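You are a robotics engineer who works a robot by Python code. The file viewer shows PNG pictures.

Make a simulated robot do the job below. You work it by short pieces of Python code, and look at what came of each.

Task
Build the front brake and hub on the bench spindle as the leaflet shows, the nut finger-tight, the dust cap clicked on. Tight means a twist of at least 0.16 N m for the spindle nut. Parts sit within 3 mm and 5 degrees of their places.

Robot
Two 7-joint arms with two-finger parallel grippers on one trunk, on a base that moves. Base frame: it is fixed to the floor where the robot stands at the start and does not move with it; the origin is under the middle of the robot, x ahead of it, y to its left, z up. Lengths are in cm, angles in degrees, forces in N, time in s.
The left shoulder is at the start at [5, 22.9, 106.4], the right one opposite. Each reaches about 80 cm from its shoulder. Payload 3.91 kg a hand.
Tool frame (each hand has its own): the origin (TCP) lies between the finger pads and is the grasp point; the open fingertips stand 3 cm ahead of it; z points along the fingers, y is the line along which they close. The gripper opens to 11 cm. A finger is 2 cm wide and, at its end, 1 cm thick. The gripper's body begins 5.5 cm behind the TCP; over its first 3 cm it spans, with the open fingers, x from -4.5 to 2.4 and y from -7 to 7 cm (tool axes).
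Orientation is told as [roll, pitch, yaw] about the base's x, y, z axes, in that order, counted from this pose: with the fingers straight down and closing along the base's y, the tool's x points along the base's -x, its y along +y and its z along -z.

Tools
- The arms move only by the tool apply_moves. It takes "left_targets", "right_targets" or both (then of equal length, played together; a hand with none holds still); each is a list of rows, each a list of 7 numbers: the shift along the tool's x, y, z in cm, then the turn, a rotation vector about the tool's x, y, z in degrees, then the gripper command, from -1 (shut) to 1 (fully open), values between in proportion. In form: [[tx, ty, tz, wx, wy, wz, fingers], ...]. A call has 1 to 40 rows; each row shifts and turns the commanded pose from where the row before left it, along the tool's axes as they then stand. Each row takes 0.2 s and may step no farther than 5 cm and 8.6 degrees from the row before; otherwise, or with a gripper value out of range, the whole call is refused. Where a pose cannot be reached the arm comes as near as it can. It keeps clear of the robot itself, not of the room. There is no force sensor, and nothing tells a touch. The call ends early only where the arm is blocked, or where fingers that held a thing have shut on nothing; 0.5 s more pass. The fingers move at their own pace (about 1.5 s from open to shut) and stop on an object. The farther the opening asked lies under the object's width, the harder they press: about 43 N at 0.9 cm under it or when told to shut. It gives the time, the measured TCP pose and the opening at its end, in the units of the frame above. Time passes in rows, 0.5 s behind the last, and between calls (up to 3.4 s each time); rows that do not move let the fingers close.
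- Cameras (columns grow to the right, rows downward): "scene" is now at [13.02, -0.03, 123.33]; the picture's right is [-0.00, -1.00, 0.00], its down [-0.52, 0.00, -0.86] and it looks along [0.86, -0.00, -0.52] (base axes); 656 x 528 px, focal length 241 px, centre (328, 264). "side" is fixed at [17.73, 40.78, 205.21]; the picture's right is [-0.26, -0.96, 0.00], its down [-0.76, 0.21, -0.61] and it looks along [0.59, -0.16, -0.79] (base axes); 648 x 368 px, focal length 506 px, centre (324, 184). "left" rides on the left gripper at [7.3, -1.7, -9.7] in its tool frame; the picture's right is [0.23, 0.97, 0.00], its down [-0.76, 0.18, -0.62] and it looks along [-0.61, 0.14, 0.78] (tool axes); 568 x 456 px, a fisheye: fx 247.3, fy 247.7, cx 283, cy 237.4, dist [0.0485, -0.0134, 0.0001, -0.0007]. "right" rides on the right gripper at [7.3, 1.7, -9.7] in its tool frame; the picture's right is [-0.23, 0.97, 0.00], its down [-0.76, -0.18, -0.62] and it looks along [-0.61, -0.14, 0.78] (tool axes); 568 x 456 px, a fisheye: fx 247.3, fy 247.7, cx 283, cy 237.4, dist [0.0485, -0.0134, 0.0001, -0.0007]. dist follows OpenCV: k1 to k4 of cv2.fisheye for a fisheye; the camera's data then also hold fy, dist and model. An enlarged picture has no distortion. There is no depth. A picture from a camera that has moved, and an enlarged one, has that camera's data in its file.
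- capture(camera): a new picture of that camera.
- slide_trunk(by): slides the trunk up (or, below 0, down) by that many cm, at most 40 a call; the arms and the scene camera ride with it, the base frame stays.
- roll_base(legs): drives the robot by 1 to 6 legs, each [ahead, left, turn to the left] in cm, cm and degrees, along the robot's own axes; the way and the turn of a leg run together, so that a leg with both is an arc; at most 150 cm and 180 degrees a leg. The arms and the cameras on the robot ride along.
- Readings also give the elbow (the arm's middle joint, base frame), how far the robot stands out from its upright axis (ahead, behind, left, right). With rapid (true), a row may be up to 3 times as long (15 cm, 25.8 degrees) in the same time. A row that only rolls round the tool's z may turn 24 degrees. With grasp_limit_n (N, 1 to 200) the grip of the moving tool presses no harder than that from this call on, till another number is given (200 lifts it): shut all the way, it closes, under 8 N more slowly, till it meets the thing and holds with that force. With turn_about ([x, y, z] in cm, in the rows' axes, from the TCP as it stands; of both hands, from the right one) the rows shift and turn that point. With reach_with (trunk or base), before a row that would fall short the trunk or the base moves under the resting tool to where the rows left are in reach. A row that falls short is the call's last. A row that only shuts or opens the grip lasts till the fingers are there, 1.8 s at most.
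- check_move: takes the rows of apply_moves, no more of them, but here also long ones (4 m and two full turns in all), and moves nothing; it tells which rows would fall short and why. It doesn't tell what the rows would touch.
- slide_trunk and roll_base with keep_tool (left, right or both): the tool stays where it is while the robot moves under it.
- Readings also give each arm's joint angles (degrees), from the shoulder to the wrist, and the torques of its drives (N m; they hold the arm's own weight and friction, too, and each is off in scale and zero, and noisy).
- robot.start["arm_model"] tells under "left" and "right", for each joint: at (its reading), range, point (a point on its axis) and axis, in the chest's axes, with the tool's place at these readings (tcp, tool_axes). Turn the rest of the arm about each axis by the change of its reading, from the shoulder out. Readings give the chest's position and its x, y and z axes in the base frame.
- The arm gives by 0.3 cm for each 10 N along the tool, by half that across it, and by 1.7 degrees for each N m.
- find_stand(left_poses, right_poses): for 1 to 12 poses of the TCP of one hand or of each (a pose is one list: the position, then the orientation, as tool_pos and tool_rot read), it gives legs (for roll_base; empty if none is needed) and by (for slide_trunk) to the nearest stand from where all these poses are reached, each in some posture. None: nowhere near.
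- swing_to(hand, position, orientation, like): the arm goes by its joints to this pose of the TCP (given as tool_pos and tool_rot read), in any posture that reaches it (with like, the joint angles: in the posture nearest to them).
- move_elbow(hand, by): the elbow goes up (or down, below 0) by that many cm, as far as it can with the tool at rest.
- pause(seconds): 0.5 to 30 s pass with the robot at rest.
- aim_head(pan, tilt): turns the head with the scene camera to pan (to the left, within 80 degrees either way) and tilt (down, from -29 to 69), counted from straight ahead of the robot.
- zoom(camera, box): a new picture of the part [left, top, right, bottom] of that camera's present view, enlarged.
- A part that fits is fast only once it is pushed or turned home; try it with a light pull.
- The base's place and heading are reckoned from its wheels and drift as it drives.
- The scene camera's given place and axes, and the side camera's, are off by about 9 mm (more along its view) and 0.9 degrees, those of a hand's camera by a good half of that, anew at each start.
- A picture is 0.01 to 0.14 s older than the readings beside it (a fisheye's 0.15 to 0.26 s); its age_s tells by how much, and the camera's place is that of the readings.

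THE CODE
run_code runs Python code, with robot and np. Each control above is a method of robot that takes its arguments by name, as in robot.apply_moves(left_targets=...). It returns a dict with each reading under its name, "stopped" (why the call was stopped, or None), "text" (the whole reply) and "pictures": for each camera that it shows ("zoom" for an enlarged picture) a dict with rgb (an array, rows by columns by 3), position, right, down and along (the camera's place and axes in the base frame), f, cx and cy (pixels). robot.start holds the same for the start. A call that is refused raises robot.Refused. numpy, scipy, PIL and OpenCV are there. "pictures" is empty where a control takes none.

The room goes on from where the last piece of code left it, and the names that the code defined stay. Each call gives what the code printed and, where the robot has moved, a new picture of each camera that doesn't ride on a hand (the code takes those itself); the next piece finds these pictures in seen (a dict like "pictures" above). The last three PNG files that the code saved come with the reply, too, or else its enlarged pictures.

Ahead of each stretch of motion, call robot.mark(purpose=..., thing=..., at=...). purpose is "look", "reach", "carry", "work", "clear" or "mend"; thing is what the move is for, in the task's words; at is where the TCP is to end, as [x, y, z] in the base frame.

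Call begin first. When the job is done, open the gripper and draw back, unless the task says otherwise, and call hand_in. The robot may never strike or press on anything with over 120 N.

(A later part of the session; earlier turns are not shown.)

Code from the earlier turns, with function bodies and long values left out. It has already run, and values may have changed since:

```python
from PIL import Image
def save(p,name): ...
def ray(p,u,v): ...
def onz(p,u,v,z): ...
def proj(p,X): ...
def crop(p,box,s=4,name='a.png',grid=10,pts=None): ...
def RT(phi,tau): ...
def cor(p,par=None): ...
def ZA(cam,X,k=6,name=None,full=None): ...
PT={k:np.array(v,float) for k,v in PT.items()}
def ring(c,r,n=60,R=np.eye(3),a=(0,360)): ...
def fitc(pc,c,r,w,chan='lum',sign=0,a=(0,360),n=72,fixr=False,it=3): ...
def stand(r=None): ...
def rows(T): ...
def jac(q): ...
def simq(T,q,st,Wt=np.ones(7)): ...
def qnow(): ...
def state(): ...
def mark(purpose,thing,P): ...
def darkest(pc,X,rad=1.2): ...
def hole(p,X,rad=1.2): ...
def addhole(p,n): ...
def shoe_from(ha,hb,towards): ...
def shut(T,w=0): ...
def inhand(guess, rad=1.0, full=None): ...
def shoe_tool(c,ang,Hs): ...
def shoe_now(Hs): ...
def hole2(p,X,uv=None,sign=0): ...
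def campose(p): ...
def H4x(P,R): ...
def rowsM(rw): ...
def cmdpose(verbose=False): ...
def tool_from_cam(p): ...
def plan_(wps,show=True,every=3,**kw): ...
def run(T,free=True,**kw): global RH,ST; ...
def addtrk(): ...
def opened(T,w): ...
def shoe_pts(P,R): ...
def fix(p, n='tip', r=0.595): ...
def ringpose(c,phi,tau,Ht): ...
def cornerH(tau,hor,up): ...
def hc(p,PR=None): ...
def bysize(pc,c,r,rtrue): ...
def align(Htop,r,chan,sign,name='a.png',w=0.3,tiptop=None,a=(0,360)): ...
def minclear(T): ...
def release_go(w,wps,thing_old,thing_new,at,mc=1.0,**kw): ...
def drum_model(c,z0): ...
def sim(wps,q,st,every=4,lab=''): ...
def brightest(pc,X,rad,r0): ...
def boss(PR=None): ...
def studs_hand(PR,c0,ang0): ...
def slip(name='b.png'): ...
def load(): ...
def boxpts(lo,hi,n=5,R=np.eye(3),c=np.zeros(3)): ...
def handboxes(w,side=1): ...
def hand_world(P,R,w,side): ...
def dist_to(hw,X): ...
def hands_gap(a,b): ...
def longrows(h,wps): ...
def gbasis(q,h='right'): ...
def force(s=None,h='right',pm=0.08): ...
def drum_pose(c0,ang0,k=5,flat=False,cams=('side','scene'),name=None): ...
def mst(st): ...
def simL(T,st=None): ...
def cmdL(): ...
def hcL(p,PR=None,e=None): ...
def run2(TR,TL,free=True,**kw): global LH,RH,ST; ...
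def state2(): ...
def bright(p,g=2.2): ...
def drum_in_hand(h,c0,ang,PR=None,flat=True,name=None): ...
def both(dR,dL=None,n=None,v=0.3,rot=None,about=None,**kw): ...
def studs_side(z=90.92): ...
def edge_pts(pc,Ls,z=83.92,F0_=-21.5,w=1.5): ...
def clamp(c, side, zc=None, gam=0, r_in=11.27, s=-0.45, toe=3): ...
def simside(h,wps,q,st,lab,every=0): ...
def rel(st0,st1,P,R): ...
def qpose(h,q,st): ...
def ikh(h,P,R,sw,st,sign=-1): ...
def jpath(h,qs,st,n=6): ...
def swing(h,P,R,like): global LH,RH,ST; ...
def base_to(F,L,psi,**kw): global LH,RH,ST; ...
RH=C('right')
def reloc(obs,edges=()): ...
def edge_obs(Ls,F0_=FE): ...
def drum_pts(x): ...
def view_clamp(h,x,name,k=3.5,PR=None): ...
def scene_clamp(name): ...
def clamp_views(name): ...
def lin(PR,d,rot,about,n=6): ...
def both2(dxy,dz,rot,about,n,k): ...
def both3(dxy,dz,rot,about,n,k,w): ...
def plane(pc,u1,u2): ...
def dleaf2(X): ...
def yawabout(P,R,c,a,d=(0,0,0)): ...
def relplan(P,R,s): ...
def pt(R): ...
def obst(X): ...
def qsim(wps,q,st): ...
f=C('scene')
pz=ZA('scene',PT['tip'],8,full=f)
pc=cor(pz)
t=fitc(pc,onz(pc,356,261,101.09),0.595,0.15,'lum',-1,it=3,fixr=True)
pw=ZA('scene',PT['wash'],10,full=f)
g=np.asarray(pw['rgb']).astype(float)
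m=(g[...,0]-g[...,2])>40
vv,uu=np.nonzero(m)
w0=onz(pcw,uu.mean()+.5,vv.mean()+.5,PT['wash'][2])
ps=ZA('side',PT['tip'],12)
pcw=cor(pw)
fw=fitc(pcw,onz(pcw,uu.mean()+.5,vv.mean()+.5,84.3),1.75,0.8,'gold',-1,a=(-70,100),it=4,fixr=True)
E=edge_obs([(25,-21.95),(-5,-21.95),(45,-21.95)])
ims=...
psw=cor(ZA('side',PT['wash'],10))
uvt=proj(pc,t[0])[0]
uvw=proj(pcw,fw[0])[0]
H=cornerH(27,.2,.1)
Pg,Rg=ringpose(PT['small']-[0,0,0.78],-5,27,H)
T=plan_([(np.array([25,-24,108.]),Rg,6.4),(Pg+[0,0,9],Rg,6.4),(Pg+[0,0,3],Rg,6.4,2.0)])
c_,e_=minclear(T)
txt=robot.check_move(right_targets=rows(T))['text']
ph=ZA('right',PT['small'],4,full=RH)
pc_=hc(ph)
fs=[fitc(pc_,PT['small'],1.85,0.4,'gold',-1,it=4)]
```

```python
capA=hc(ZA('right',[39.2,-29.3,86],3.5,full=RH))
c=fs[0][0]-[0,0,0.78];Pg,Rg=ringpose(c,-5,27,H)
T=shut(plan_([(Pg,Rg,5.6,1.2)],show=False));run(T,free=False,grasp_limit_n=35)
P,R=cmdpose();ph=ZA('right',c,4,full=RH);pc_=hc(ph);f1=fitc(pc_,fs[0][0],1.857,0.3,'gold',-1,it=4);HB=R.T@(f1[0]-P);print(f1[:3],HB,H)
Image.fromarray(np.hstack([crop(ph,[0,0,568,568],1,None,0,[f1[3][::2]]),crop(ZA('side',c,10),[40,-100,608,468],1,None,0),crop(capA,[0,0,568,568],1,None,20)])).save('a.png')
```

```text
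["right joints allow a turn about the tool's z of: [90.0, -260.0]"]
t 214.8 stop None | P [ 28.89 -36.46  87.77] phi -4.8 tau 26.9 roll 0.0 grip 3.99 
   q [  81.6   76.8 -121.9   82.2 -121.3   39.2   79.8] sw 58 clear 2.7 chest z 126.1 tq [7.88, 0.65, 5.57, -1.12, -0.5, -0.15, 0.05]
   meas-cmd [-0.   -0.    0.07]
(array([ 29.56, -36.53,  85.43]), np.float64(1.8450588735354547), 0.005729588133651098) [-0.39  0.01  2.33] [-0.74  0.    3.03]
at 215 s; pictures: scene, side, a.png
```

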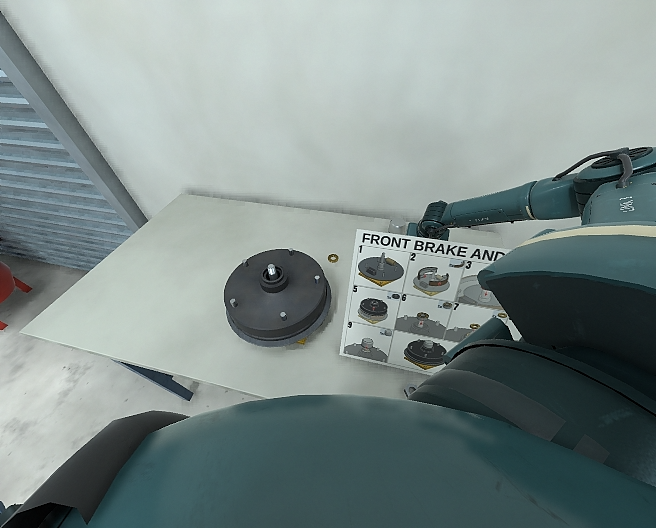

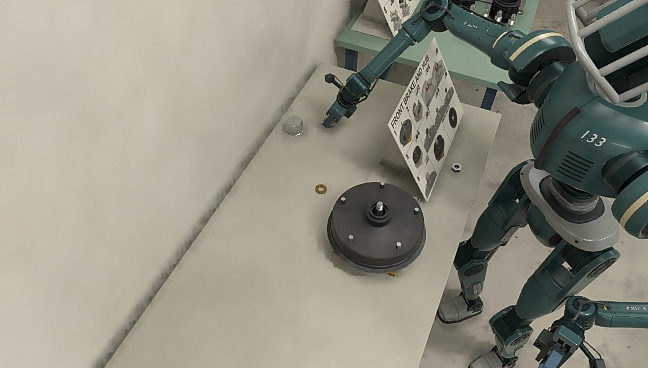

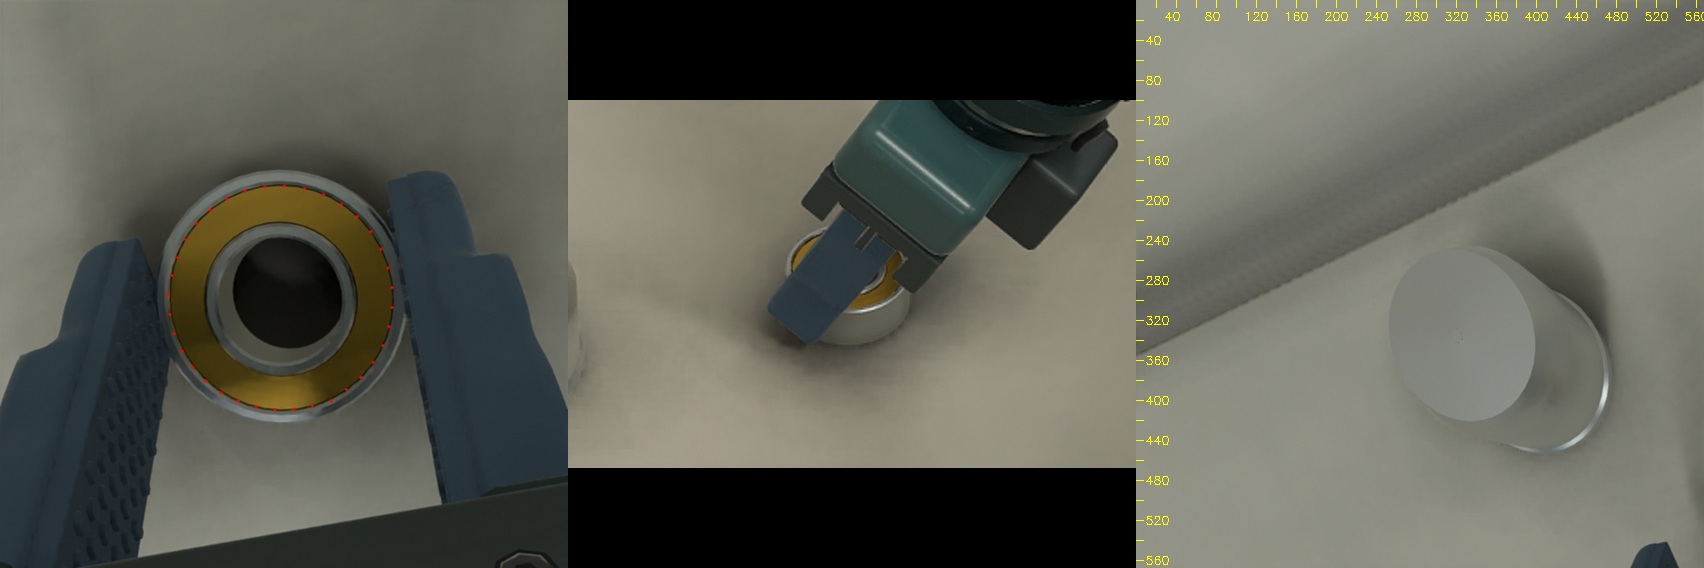

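```python
HB=HB+R.T@[0,0,-0.07]
Ps,Rs=ringpose([0,0.04,103.25],3,27,HB)
T=plan_([(P+[0,0,4],R,0,2.0),(np.array([23,-9,106.]),Rs,0),(Ps+[3,-0.5,2],Rs,0),(Ps,Rs,0,1.6)],every=6)
c_,e_=minclear(T);assert c_>1.5 and e_<0.2
mark('carry','small bearing',Ps-[0,0,3.9]);run(T)
c,t=align(HB,1.857,'gold',-1)
P,R=cmdpose()
ims=[]
for cam in('scene','side'):
    p=ZA(cam,[0,0,101],10);pc=cor(p);ims.append(crop(bright(p,1.3),[0,0,648,p['rgb'].shape[0]],1.3,None,0,[proj(pc,ring(c-t*[1,1,0],2.1,36)),proj(pc,ring(c-t*[1,1,0]-[0,0,1.55],2.1,36)),proj(pc,ring(PT['drum'],2.2,36))]))
Image.fromarray(np.vstack(ims)).save('b.png')
```

```text
0 [ 28.85 -36.46  87.69] [  82.   77. -122.   83. -122.   39.   81.] sw 59 clear 2.6 err 0.0
6 [ 26.97 -27.65  96.28] [  92.   75. -116.   94. -121.   58.   81.] sw 72 clear 5.7 err 0.0
12 [ 22.61  -9.81 105.49] [  99.   52. -109.   90. -112.   74.   86.] sw 77 clear 8.7 err 0.0
18 [  4.31  -1.33 107.38] [ 100.   33. -106.  106. -109.   89.  116.] sw 77 clear 10.2 err 0.0
22 [ -0.71   0.01 105.58] [  98.   27. -106.  108. -110.   91.  124.] sw 77 clear 11.5 err 0.0
rows 22 min clear 2.6 max err 0.0
["right joints allow a turn about the tool's z of: [50.0, -300.0]"]
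t 219.5 stop None | P [ -0.7   -0.05 105.41] phi 2.8 tau 27.1 roll 0.1 grip 4.02 
   q [  98.    27.  -105.7  108.2 -109.6   91.4  124.3] sw 77 clear 11.3 chest z 125.9 tq [12.77, -0.97, 6.77, -0.78, -0.92, 0.41, 0.06]
   meas-cmd [-0.02 -0.05 -0.07]
part [ -0.01   0.03 103.18] 1.861 0.005 in tool [-0.43 -0.    2.39] | tip [ -0.24   0.15 101.09] 0.668 0.016 | move [-0.24  0.12]
at 220 s; pictures: scene, side, a.png, b.png
```

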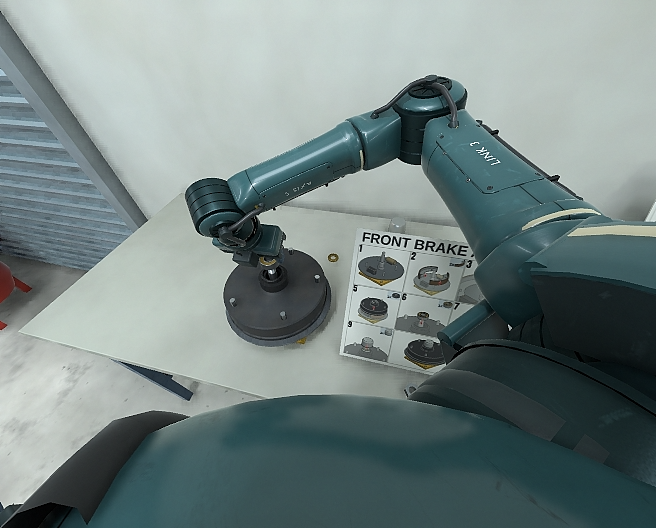

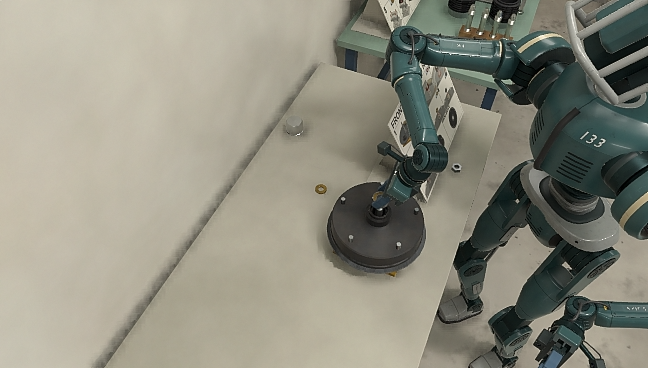

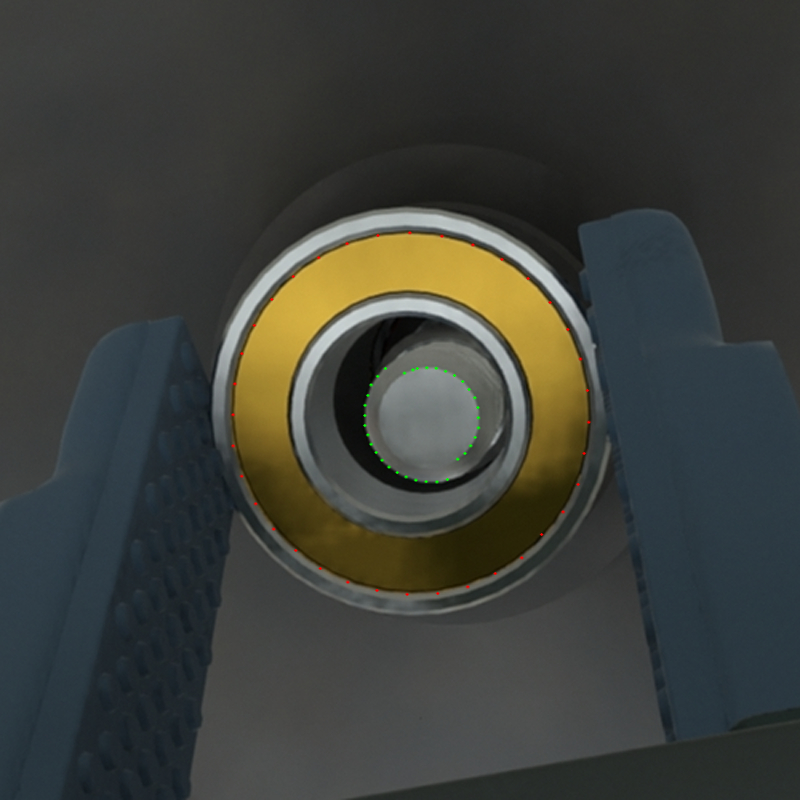

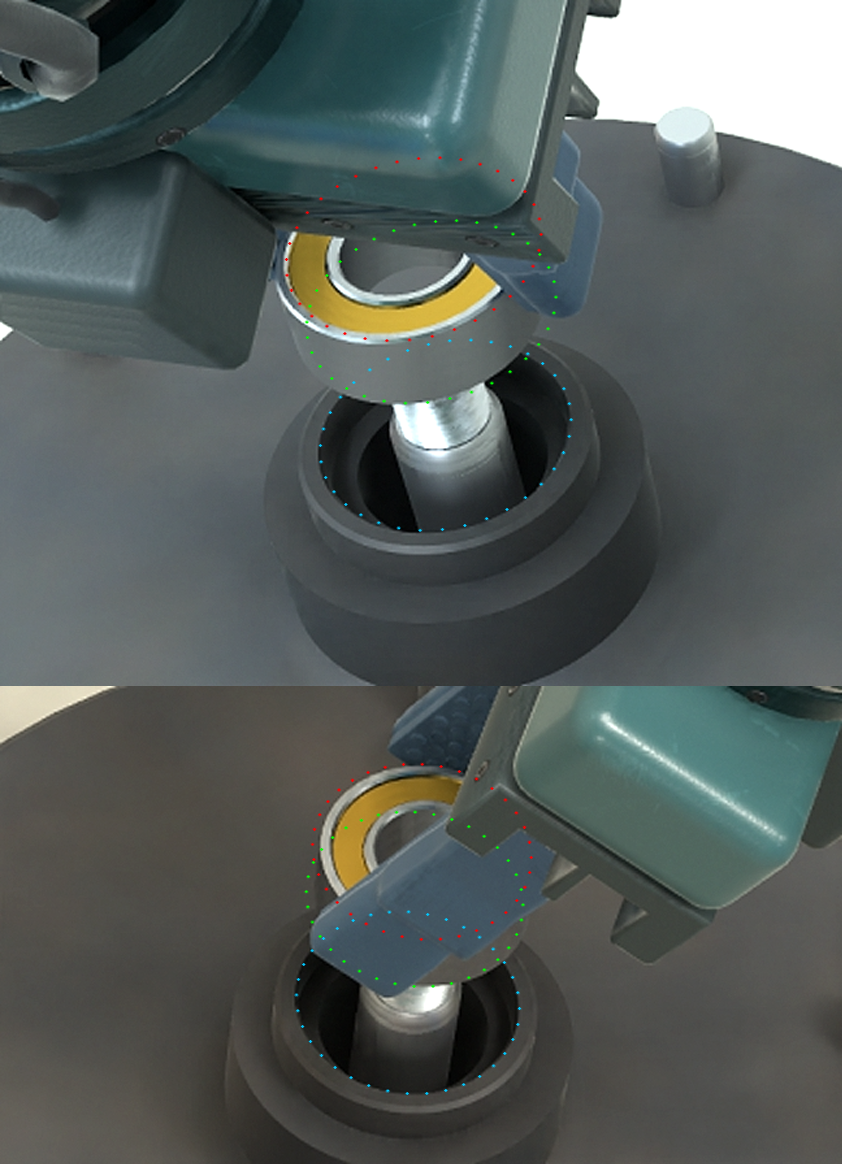

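```python
ph=ZA('right',c,8,full=RH);pc=hc(ph)
t=fitc(pc,[-0.17,0.07,101.09],0.595,0.08,'lum',-1,it=3);print('tip',t[:3],'move',(t[0]-c)[:2])
ims=[crop(bright(ph,1.3),[0,0,568,568],1,None,0,[t[3][::2]])]
for cam,a_,b_ in(('scene',(140,270),(-40,60)),('side',(-40,70),(100,200))):
    p=ZA(cam,[0,0,101],12);pc=cor(p);g=fitc(pc,c,1.857,0.3,'gold',-1,a=a_,fixr=True,it=4)
    az=np.degrees(np.arctan2(pc['position'][1],pc['position'][0]));d=fitc(pc,PT['drum'],2.2,0.15,'lum',1,a=(az-85,az+85),fixr=True)
    print(cam,g[:3],d[:3],'move',(d[0]-[0,0.12,0]-g[0])[:2]);ims.append(crop(bright(p,1.3),[40,0,608,568],1,None,0,[g[3][::2],d[3][::2]]))
Image.fromarray(np.hstack(ims)).save('a.png')
```

```text
tip (array([ -0.22,   0.07, 101.09]), np.float64(0.5882194984835132), 0.0016898041511209105) move [-0.21  0.03]
scene (array([  0.09,   0.05, 103.18]), 1.857, 0.005938082203919004) (array([-0.08,  0.11, 98.59]), 2.2, 0.007378989559188476) move [-0.17 -0.06]
side (array([  0.06,  -0.11, 103.18]), 1.857, 0.005210887079234006) (array([-0.  ,  0.14, 98.59]), 2.2, 0.011494075358694067) move [-0.07  0.13]
at 220 s; pictures: a.png
```

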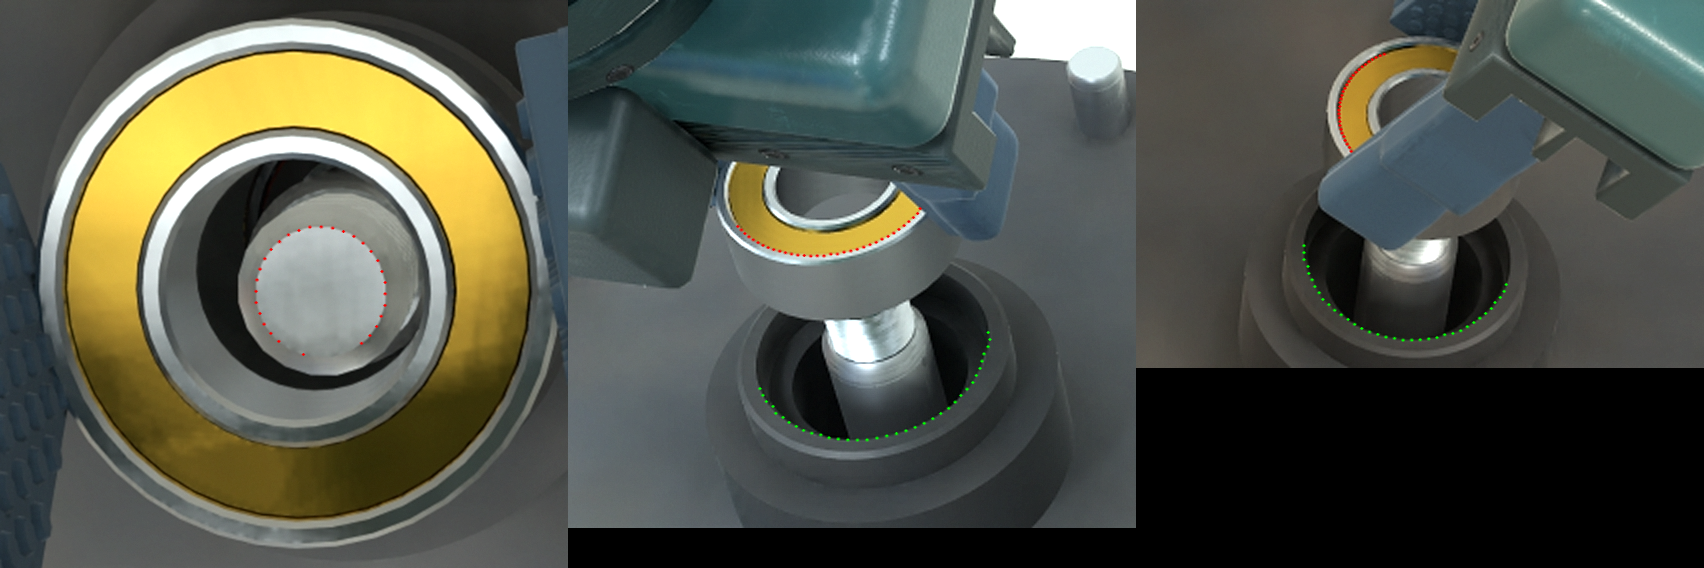

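```python
P,R=cmdpose();d=np.array([-0.16,0.08,0])
T=plan_([(P+d+[0,0,-0.6],R,0,0.4),(P+d+[0,0,-2.2],R,0,0.6),(P+d+[0,0,-3.6],R,0,0.3)],show=False);run(T,free=False)
print(force()[0])
def brgview(z):
    ims=[];o=[]
    for cam,a_ in(('scene',(140,270)),('side',(-40,70))):
        p=ZA(cam,[0,0,99.5],12);pc=cor(p);g=fitc(pc,[0,0.04,z],1.857,0.3,'gold',-1,a=a_,fixr=True,it=4);o_,d_=ray(pc,*proj(pc,g[0])[0])
        k=-((o_-[-0.05*(cam=='scene'),0.04,0])[:2]@d_[:2])/(d_[:2]@d_[:2]);print(cam,g[:3],'on axis',o_+k*d_)
        ims.append(crop(bright(p,1.4),[40,0,608,528],1.3,None,0,[g[3][::2]]))
    Image.fromarray(np.hstack(ims)).save('b.png')
brgview(99.5);align(HB,1.857,'gold',-1);
```

```text
["right joints allow a turn about the tool's z of: [50.0, -300.0]"]
t 221.9 stop None | P [ -0.83  -0.06 101.89] phi 2.6 tau 27.2 roll 0.3 grip 4.02 
   q [  94.6   25.6 -108.7  106.6 -113.3   88.5  126.1] sw 76 clear 9.2 chest z 126.1 tq [12.86, -0.86, 7.44, -1.0, -1.08, -0.47, -0.02]
   meas-cmd [ 0.08 -0.08 -0.01]
[ 0.5  3.8 -0.8]
scene (array([ 0.05,  0.21, 99.5 ]), 1.857, 0.007568853306507917) on axis [-0.1   0.12 99.69]
side (array([-0.01, -0.09, 99.5 ]), 1.857, 0.003399480830283963) on axis [-0.03  0.03 99.66]
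part [-0.17  0.11 99.58] 1.864 0.005 in tool [-0.43 -0.01  2.39] | tip [ -0.2   -0.   101.09] 0.674 0.015 | move [-0.02 -0.12]
at 222 s; pictures: scene, side, b.png, a.png
```

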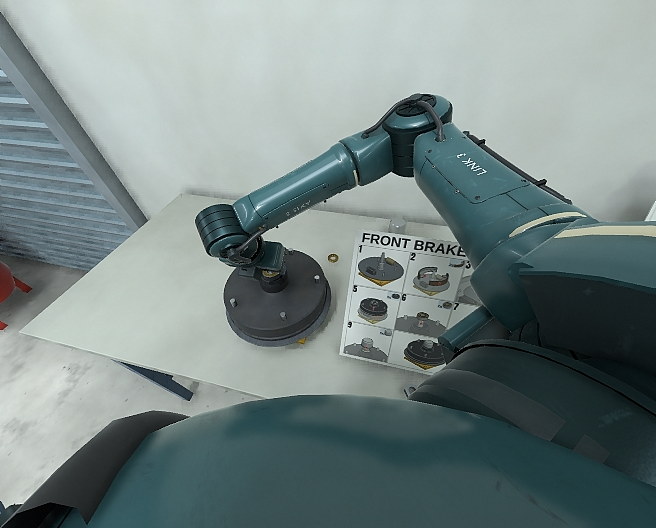

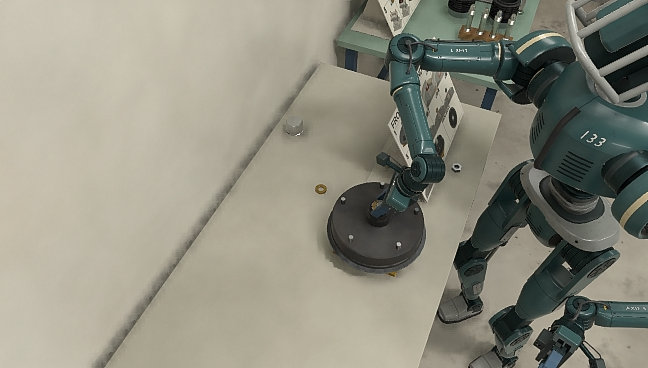

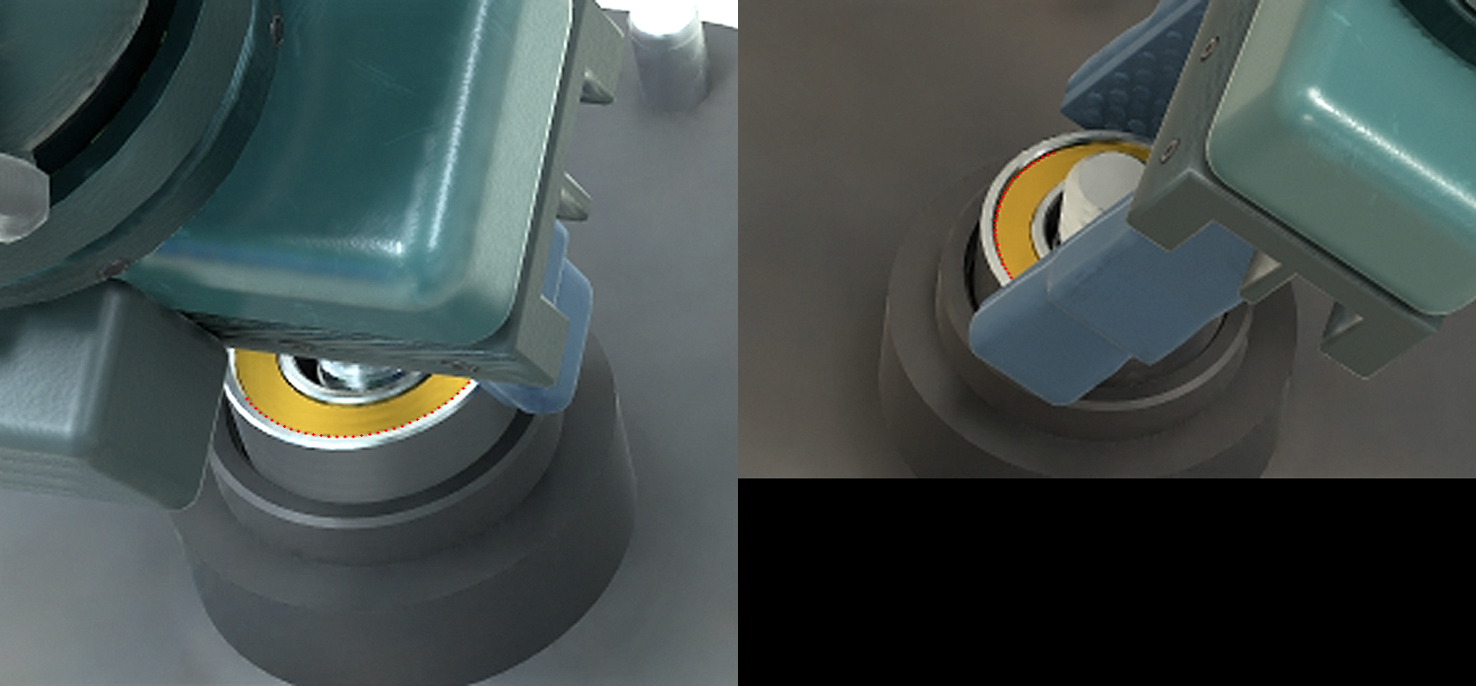

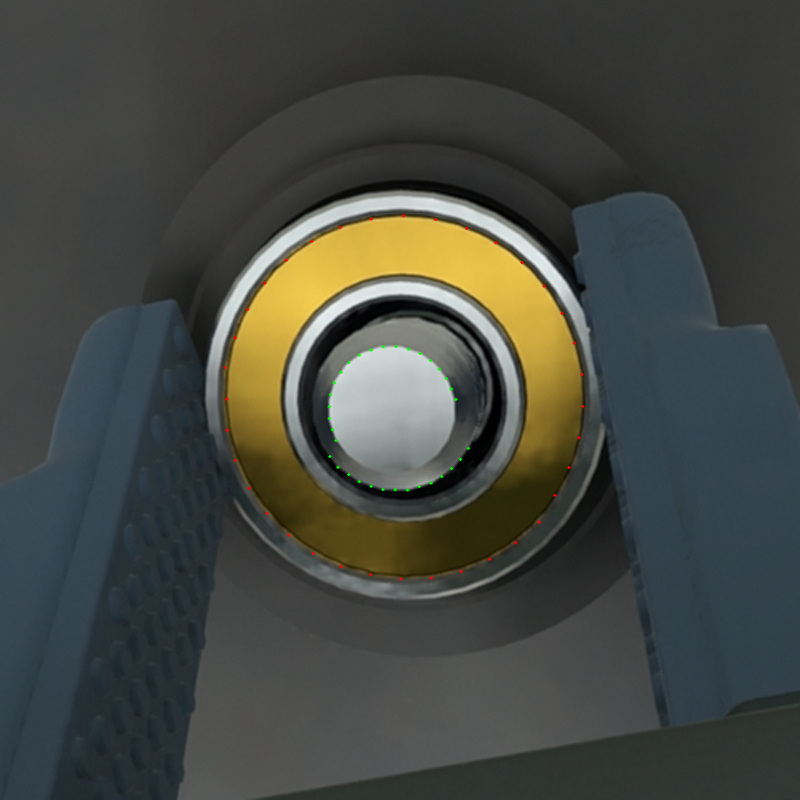

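```python
P,R=cmdpose();mark('clear','small bearing',P)
run([(P,R,0),(P-[0,0,0.15],R,0),(P-[0,0,0.15],R,5.4)],free=False)
brgview(99.15);align(HB+R.T@[0,0,-0.35],1.857,'gold',-1);
```

```text
["right joints allow a turn about the tool's z of: [50.0, -300.0]"]
t 222.6 stop None | P [ -0.84   0.19 101.69] phi 3.1 tau 27.2 roll -0.1 grip 5.39 
   q [  94.3   25.6 -108.8  106.4 -113.7   88.   126. ] sw 76 clear 9.0 chest z 126.1 tq [12.31, -0.88, 6.47, -0.63, -0.62, 0.49, 0.08]
   meas-cmd [ 0.08  0.16 -0.01]
scene (array([ 0.05,  0.13, 99.15]), 1.857, 0.006758680815982743) on axis [-0.06  0.06 99.29]
side (array([ 0.01, -0.03, 99.15]), 1.857, 0.0030200915061466826) on axis [-0.    0.04 99.24]
part [-0.1  -0.03 99.08] 1.867 0.005 in tool [-0.53  0.14  2.73] | tip [ -0.08  -0.09 101.09] 0.591 0.002 | move [ 0.02 -0.06]
at 223 s; pictures: scene, side, b.png, a.png
```

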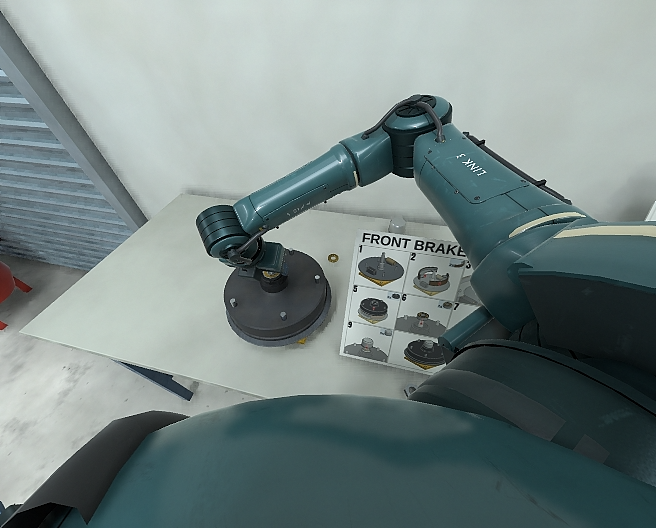

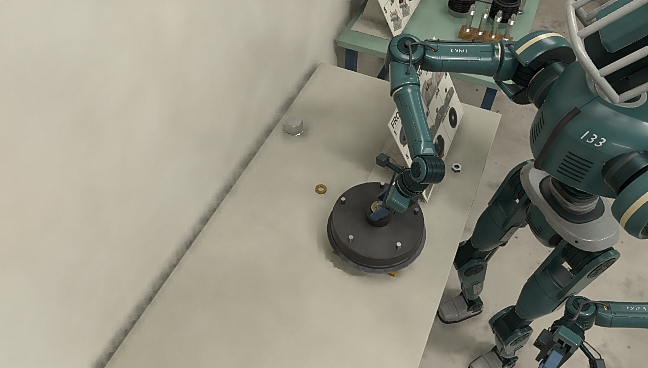

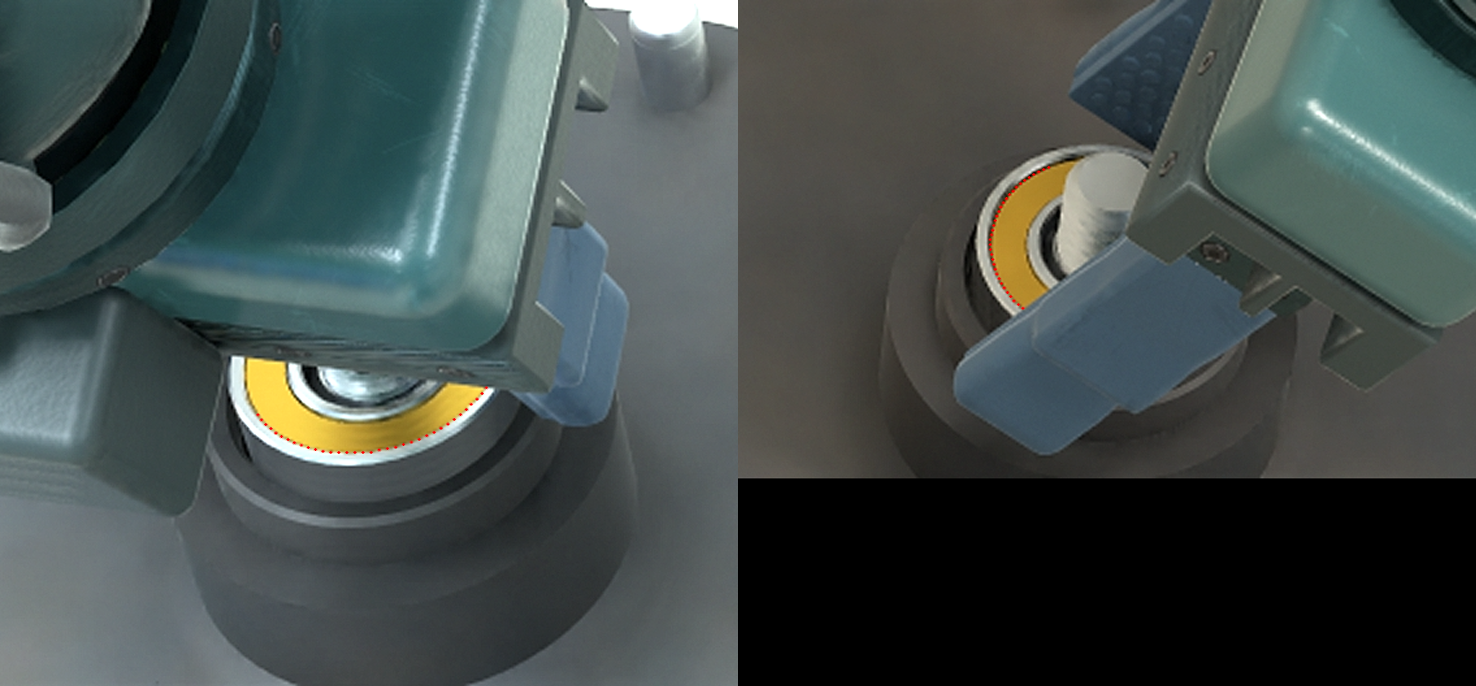

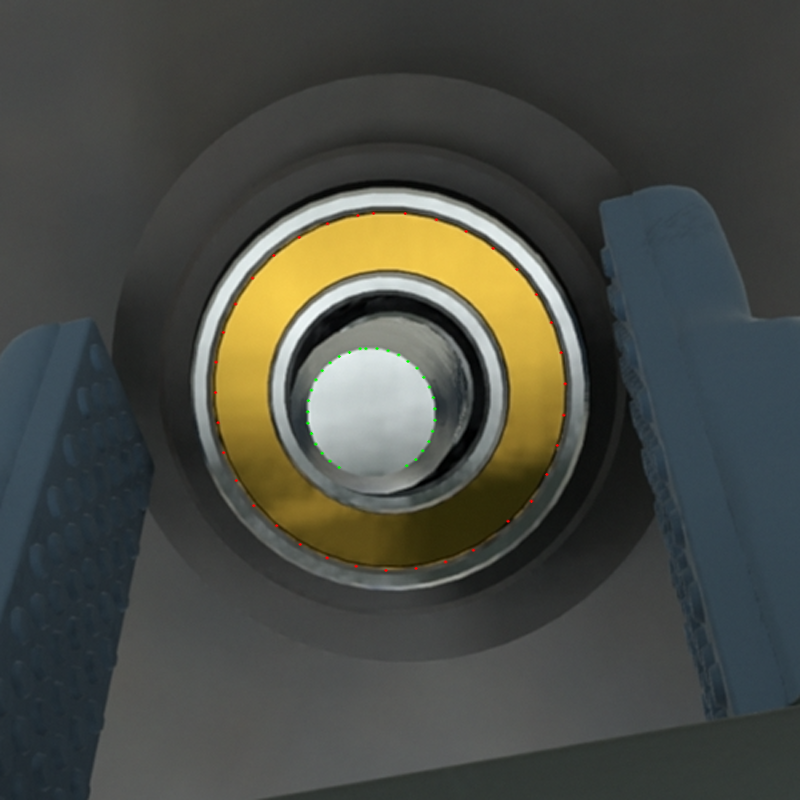

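```python
P,R=cmdpose();Rw=RT(10,0);Pw=np.array([20.9,-9.8,83.9+3.03])
T=plan_([(P+[0.5,0,2.5],R,5.4,2.0),(np.array([15,-7,105.]),RT(10,6),5.2),(Pw+[0,0,12],Rw,5.0),(Pw+[0,0,1.6],Rw,5.0,2.6)],every=4)
print([round(obst(hand_world(p,r,w,1)[1]),1).item() for p,r,w in T])
c_,e_=minclear(T);assert c_>1.0 and e_<0.2
mark('reach','washer',Pw);run(T)
ims=[]
for cam in('scene','side'):
    p=ZA(cam,[0,0,99.5],12);pc=fix(p);g=fitc(pc,[0,0.04,99.22],1.857,0.3,'gold',-1,it=4);print(cam,g[:3]);ims.append(crop(bright(p,1.4),[40,0,608,528],1.3,None,0,[g[3][::2]]))
Image.fromarray(np.hstack(ims)).save('b.png')
W0=np.array([20.96,-9.77,84.28]);ph=ZA('right',W0,4,full=RH);pc=hc(ph);fw=fitc(pc,W0,1.75,0.4,'gold',-1,a=(100,260),it=4);print(fw[:3])
fb=fitc(pc,W0-[0,0,0.38],1.75,0.4,'gold',-1,a=(-70,70),it=4);print(fb[:3])
P,R=cmdpose();tips=np.array([P+R@[x,s*2.5,3.03] for x in(-.96,.96) for s in(-1,1)])
p=ZA('scene',W0+[0,0,1],12);pcs=cor(p);fs_=fitc(pcs,W0,1.75,0.4,'gold',-1,a=(-60,80),it=4,fixr=True);print(fs_[:3])
Image.fromarray(np.hstack([crop(ph,[0,0,568,568],1.4,None,0,[fw[3][::3],fb[3][::3],proj(pc,tips)]),crop(p,[40,-20,608,548],1.4,None,0,[fs_[3][::3],proj(pcs,tips)])])).save('a.png')
```

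```text
0 [ -0.87   0.07 101.75] [  94.   26. -109.  106. -114.   88.  126.] sw 76 clear 9.0 err 0.0
4 [  4.79  -2.3  104.5 ] [  97.   37. -106.  105. -106.   84.  109.] sw 78 clear 9.0 err 0.0
8 [ 16.72  -7.82 103.16] [  94.   48. -103.   83.  -90.   79.   70.] sw 80 clear 7.7 err 0.0
12 [20.9  -9.8  93.46] [  83.   44. -104.   65.  -87.   70.   56.] sw 76 clear 5.5 err 0.0
15 [20.9  -9.8  88.53] [  77.   41. -105.   59.  -87.   65.   54.] sw 74 clear 3.0 err 0.0
rows 15 min clear 3.0 max err 0.0
[0.0, 0.5, 1.6, 1.5, 3.0, 4.7, 4.9, 5.3, 6.2, 6.6, 7.6, 7.7, 6.4, 3.9, 2.1, 1.5]
["right joints allow a turn about the tool's z of: [120.0, -220.0]"]
t 226.0 stop None | P [21.14 -9.81 88.46] phi 10.0 tau 0.2 roll 0.1 grip 5.08 
   q [  76.2   41.1 -103.    59.2  -87.9   65.7   53.5] sw 75 clear 2.7 chest z 126.1 tq [13.58, 0.22, 5.92, -0.85, -0.24, -0.03, 0.02]
   meas-cmd [ 0.12  0.03 -0.02]
  fix scene [-0.06  0.03  0.  ] 0.596 0.004
scene (array([ 0.06,  0.07, 99.22]), np.float64(1.8625235480851934), 0.00963106932393376)
  fix side [ 0. -0.  0.] 0.594 0.004
side (array([ 0.02, -0.  , 99.22]), np.float64(1.8557937220301362), 0.007214396431634018)
(array([20.85, -9.72, 84.28]), np.float64(1.7254576386057598), 0.0029174011794042)
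(array([20.57, -9.69, 83.9 ]), np.float64(1.7900072165442422), 0.004981709710052407)
(array([20.99, -9.79, 84.28]), 1.75, 0.007250529748166312)
at 226 s; pictures: scene, side, b.png, a.png
```

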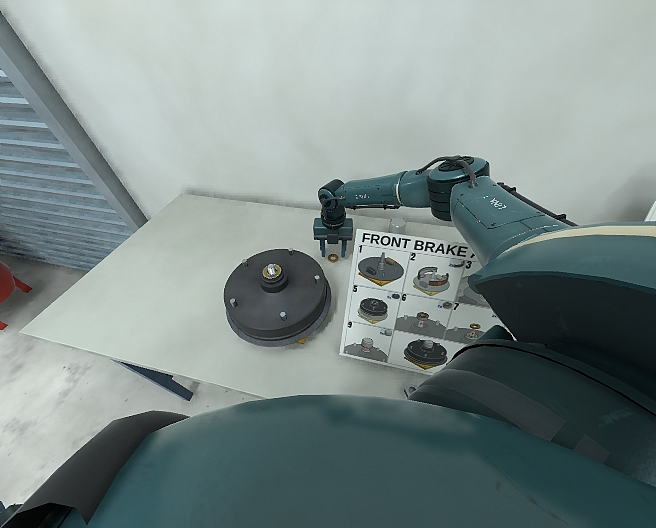

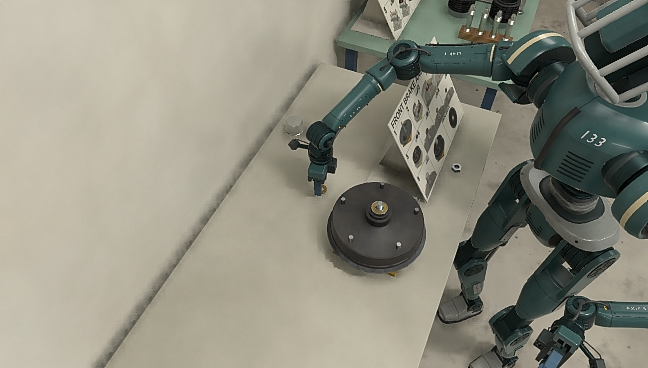

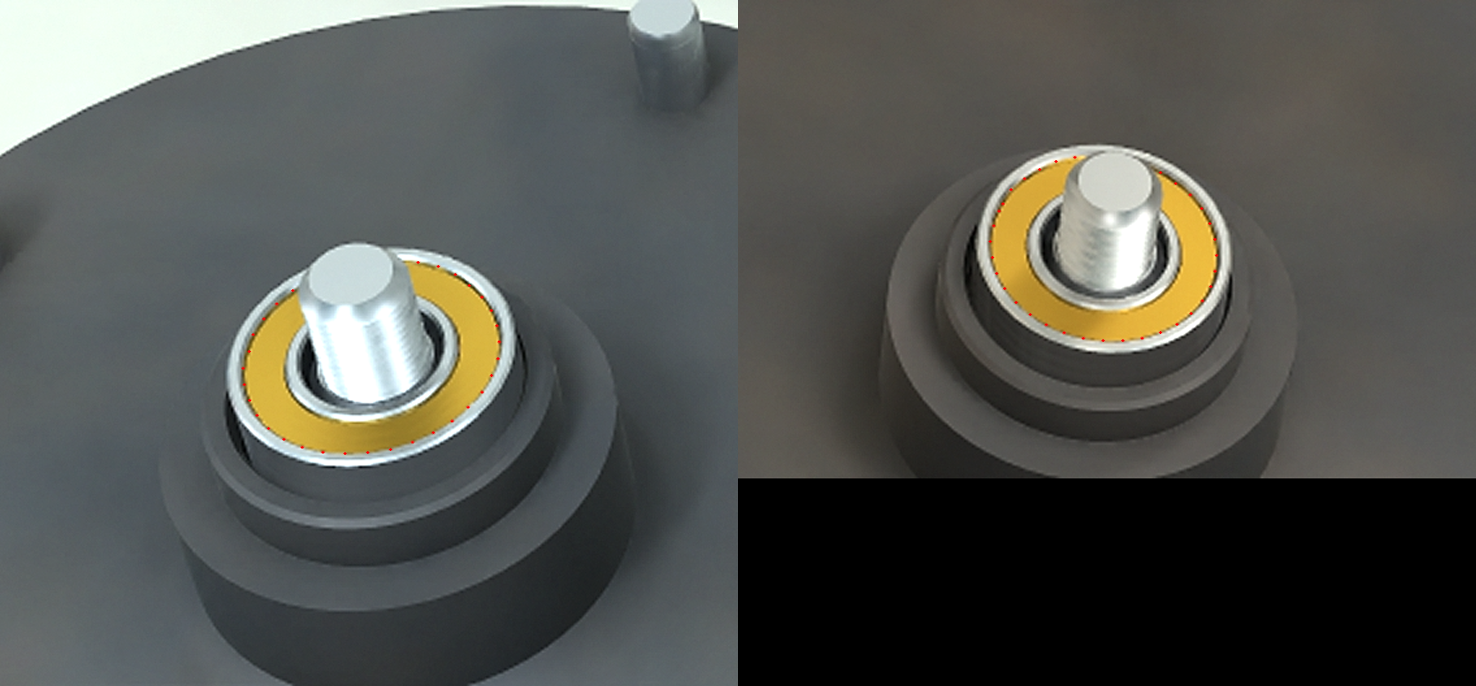

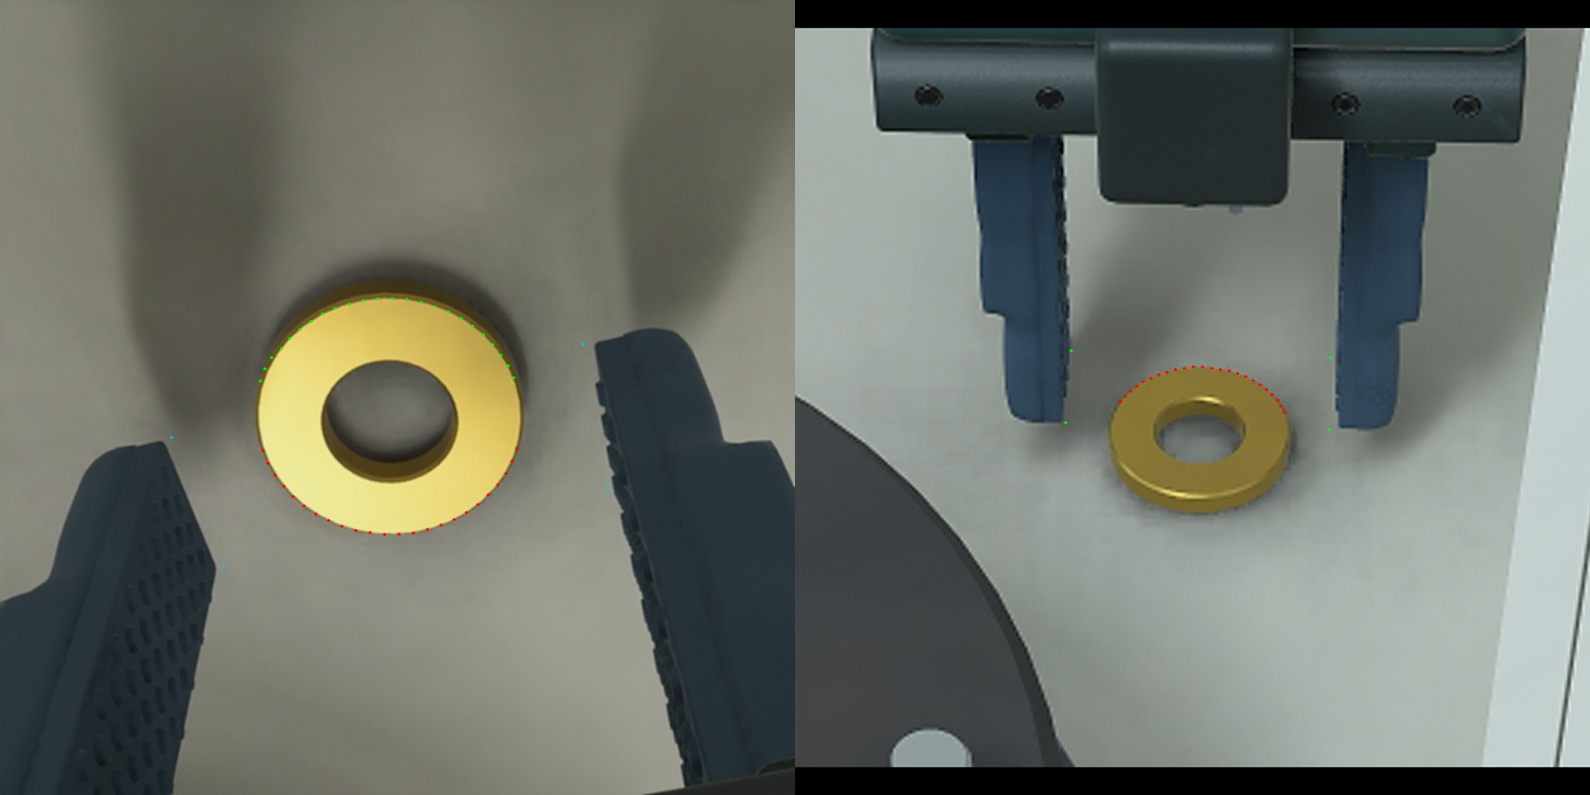

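```python
Pw=np.array([20.9,-9.72,83.93+3.03])
T=shut(plan_([(Pw,Rw,4.6,0.7)],show=False));run(T,free=False,grasp_limit_n=22)
print(force()[0])
P,R=cmdpose();W0=np.array([20.9,-9.72,84.35]);ph=ZA('right',W0,5,full=RH);pc=hc(ph);fw=fitc(pc,W0,1.73,0.3,'gold',-1,a=(130,250),it=4,fixr=True);print(fw[:3])
p=ZA('scene',W0+[0,0,1],14);pcs=cor(p);fs_=fitc(pcs,W0,1.73,0.3,'gold',-1,a=(-40,60),it=4,fixr=True);print(fs_[:3])
Image.fromarray(np.hstack([crop(ph,[0,0,568,568],1.4,None,0,[fw[3][::3]]),crop(p,[40,-20,608,548],1.4,None,0,[fs_[3][::3]])])).save('a.png')
```

```text
["right joints allow a turn about the tool's z of: [120.0, -220.0]"]
t 228.4 stop None | P [20.8  -9.61 86.95] phi 10.0 tau 0.3 roll 0.0 grip 3.4 
   q [  74.4   39.7 -102.9   57.2  -88.    64.2   53. ] sw 75 clear 1.8 chest z 126.1 tq [12.68, 0.12, 4.66, -0.84, -0.17, 0.08, 0.03]
   meas-cmd [-0.08  0.12  0.01]
[-0.2  0.2 -2.3]
(array([20.97, -9.71, 84.35]), 1.73, 0.002733872750205868)
(array([20.91, -9.62, 84.35]), 1.73, 0.0031713060533613557)
at 228 s; pictures: scene, side, a.png
```

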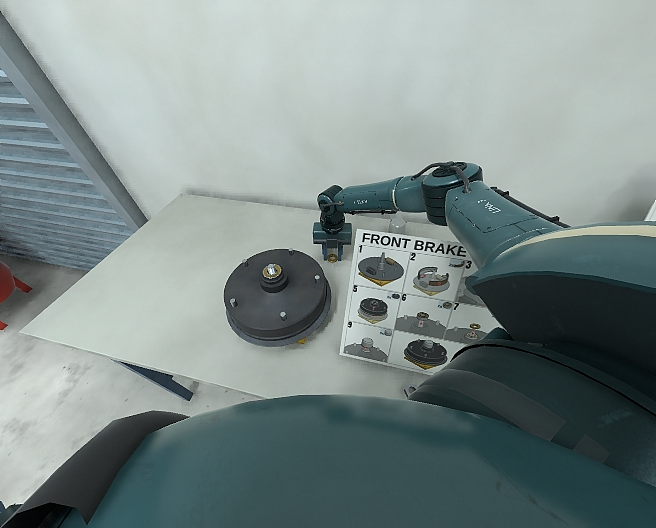

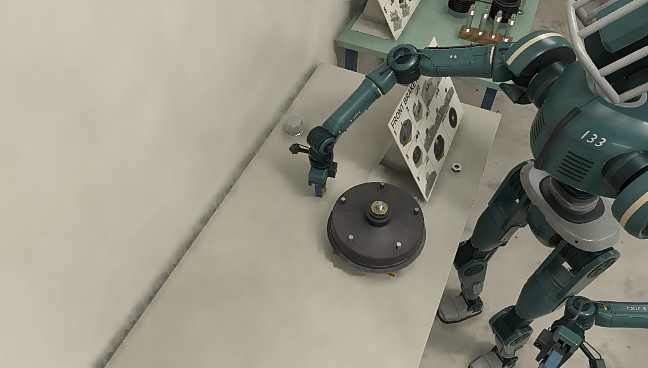

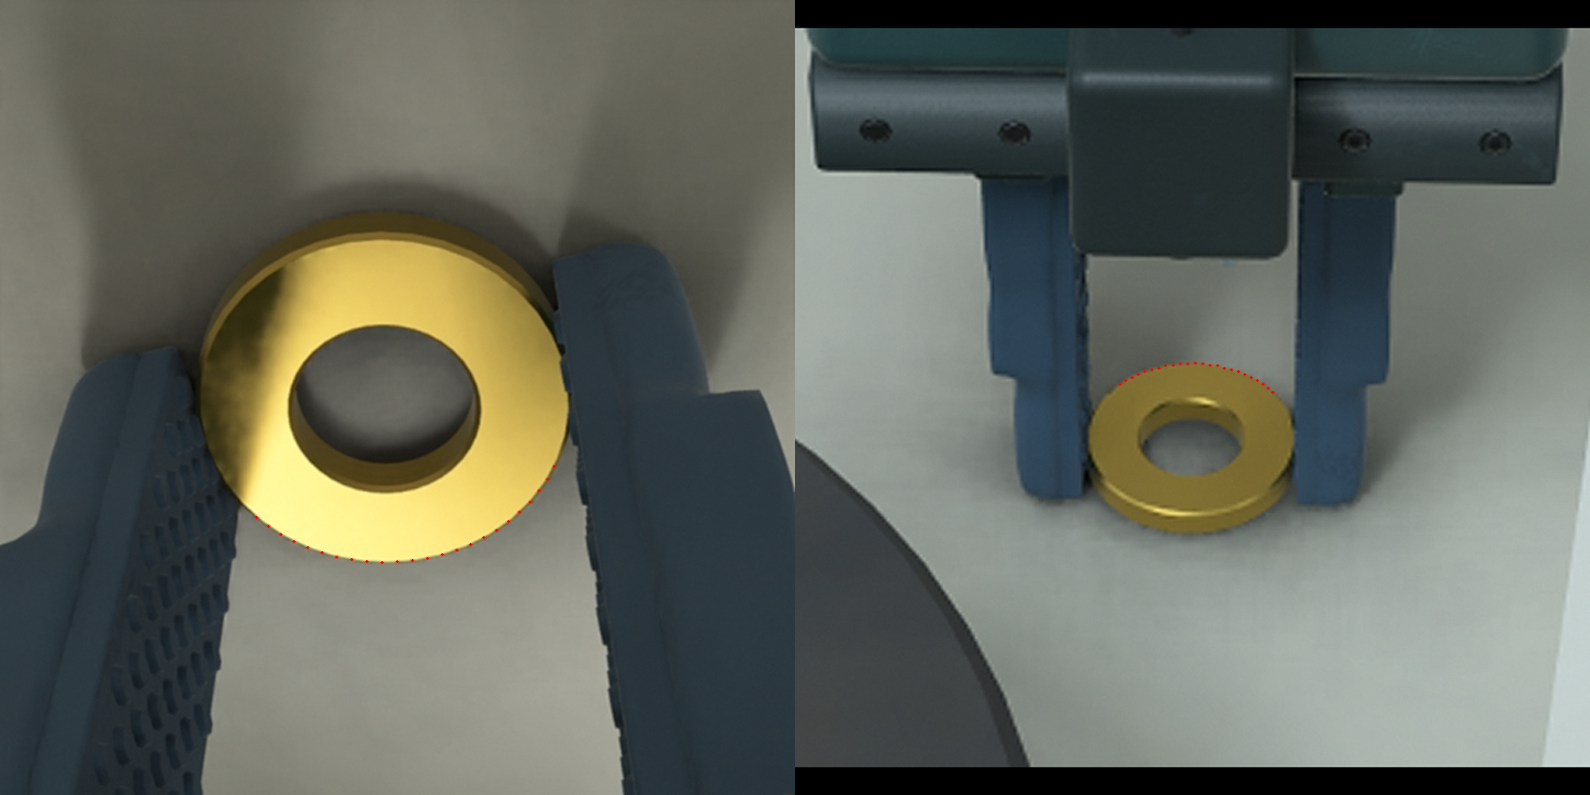

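```python
HW=R.T@(fw[0]-P);print(HW)
Rs=RT(10,0);Ps=np.array([-0.1,0.0,101.09+0.4+0.47])-Rs@HW
T=plan_([(P+[0,0,3],R,0,1.8),(P+[-1,0.5,14],R,0),(Ps+[9,-4,3],Rs,0),(Ps+[1,-0.4,1.6],Rs,0,3.0),(Ps,Rs,0,1.2)],every=5)
print([round(obst(np.vstack([hand_world(p,r,3.4,1)[1],ring(p+r@HW-[0,0,0.5],1.75,16)])),1).item() for p,r,w in T])
c_,e_=minclear(T);assert c_>1.0 and e_<0.2
mark('carry','washer',Ps-[0,0,2.2]);run(T)
def wview():
    P,R=cmdpose();W0=P+R@HW;ph=ZA('right',W0,5,full=RH);pc=hc(ph);fw=fitc(pc,W0,1.73,0.3,'gold',-1,a=(130,250),it=4,fixr=True);print('hand',fw[:3],R.T@(fw[0]-P))
    im=[crop(ph,[0,0,568,568],1.1,None,0,[fw[3][::3],proj(pc,ring(PT['tip'],.595,24)),proj(pc,ring(PT['drum']-[0,0,1],3.4,48))])]
    for cam in('scene','side'):
        p=ZA(cam,W0-[0,0,0.5],14);pcs=cor(p);im.append(crop(p,[40,-20,608,548],1.1,None,0,[proj(pcs,ring([0,0,W0[2]],1.73,36)),proj(pcs,ring(PT['tip'],.595,24))]))
    Image.fromarray(np.hstack(im)).save('a.png');return ph
ph=wview()
```

```text
[0.07 0.   2.61]
0 [20.9  -9.72 86.96] [  74.   40. -103.   57.  -88.   64.   53.] sw 75 clear 1.7 err 0.0
5 [20.22 -9.38 97.4 ] [  86.   46. -102.   70.  -88.   75.   58.] sw 79 clear 7.0 err 0.0
10 [  9.17  -4.18 106.95] [ 96.  43. -99.  90. -86.  85.  81.] sw 83 clear 6.6 err 0.0
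15 [ -0.02  -0.07 104.8 ] [  94.   34. -100.   96.  -87.   82.   97.] sw 82 clear 10.0 err 0.0
16 [ -0.17  -0.01 104.57] [  94.   34. -100.   97.  -88.   82.   97.] sw 82 clear 9.8 err 0.0
rows 16 min clear 1.7 max err 0.0
[0.0, 0.2, 1.5, 3.8, 6.8, 7.4, 7.0, 6.3, 5.3, 6.0, 7.0, 5.1, 3.0, 2.0, 1.3, 0.9, 0.7]
["right joints allow a turn about the tool's z of: [70.0, -270.0]"]
t 231.9 stop None | P [ -0.25  -0.15 104.44] phi 10.1 tau -0.2 roll -0.1 grip 3.4 
   q [  94.7   33.7 -101.    96.8  -86.9   81.2   97.1] sw 81 clear 9.9 chest z 126.1 tq [12.88, -0.87, 6.84, -0.35, -0.29, -0.01, 0.08]
   meas-cmd [-0.01 -0.05 -0.11]
hand (array([ -0.12,  -0.02, 101.94]), 1.73, 0.0027741166831418695) [ 0.06 -0.    2.61]
at 232 s; pictures: scene, side, a.png
```

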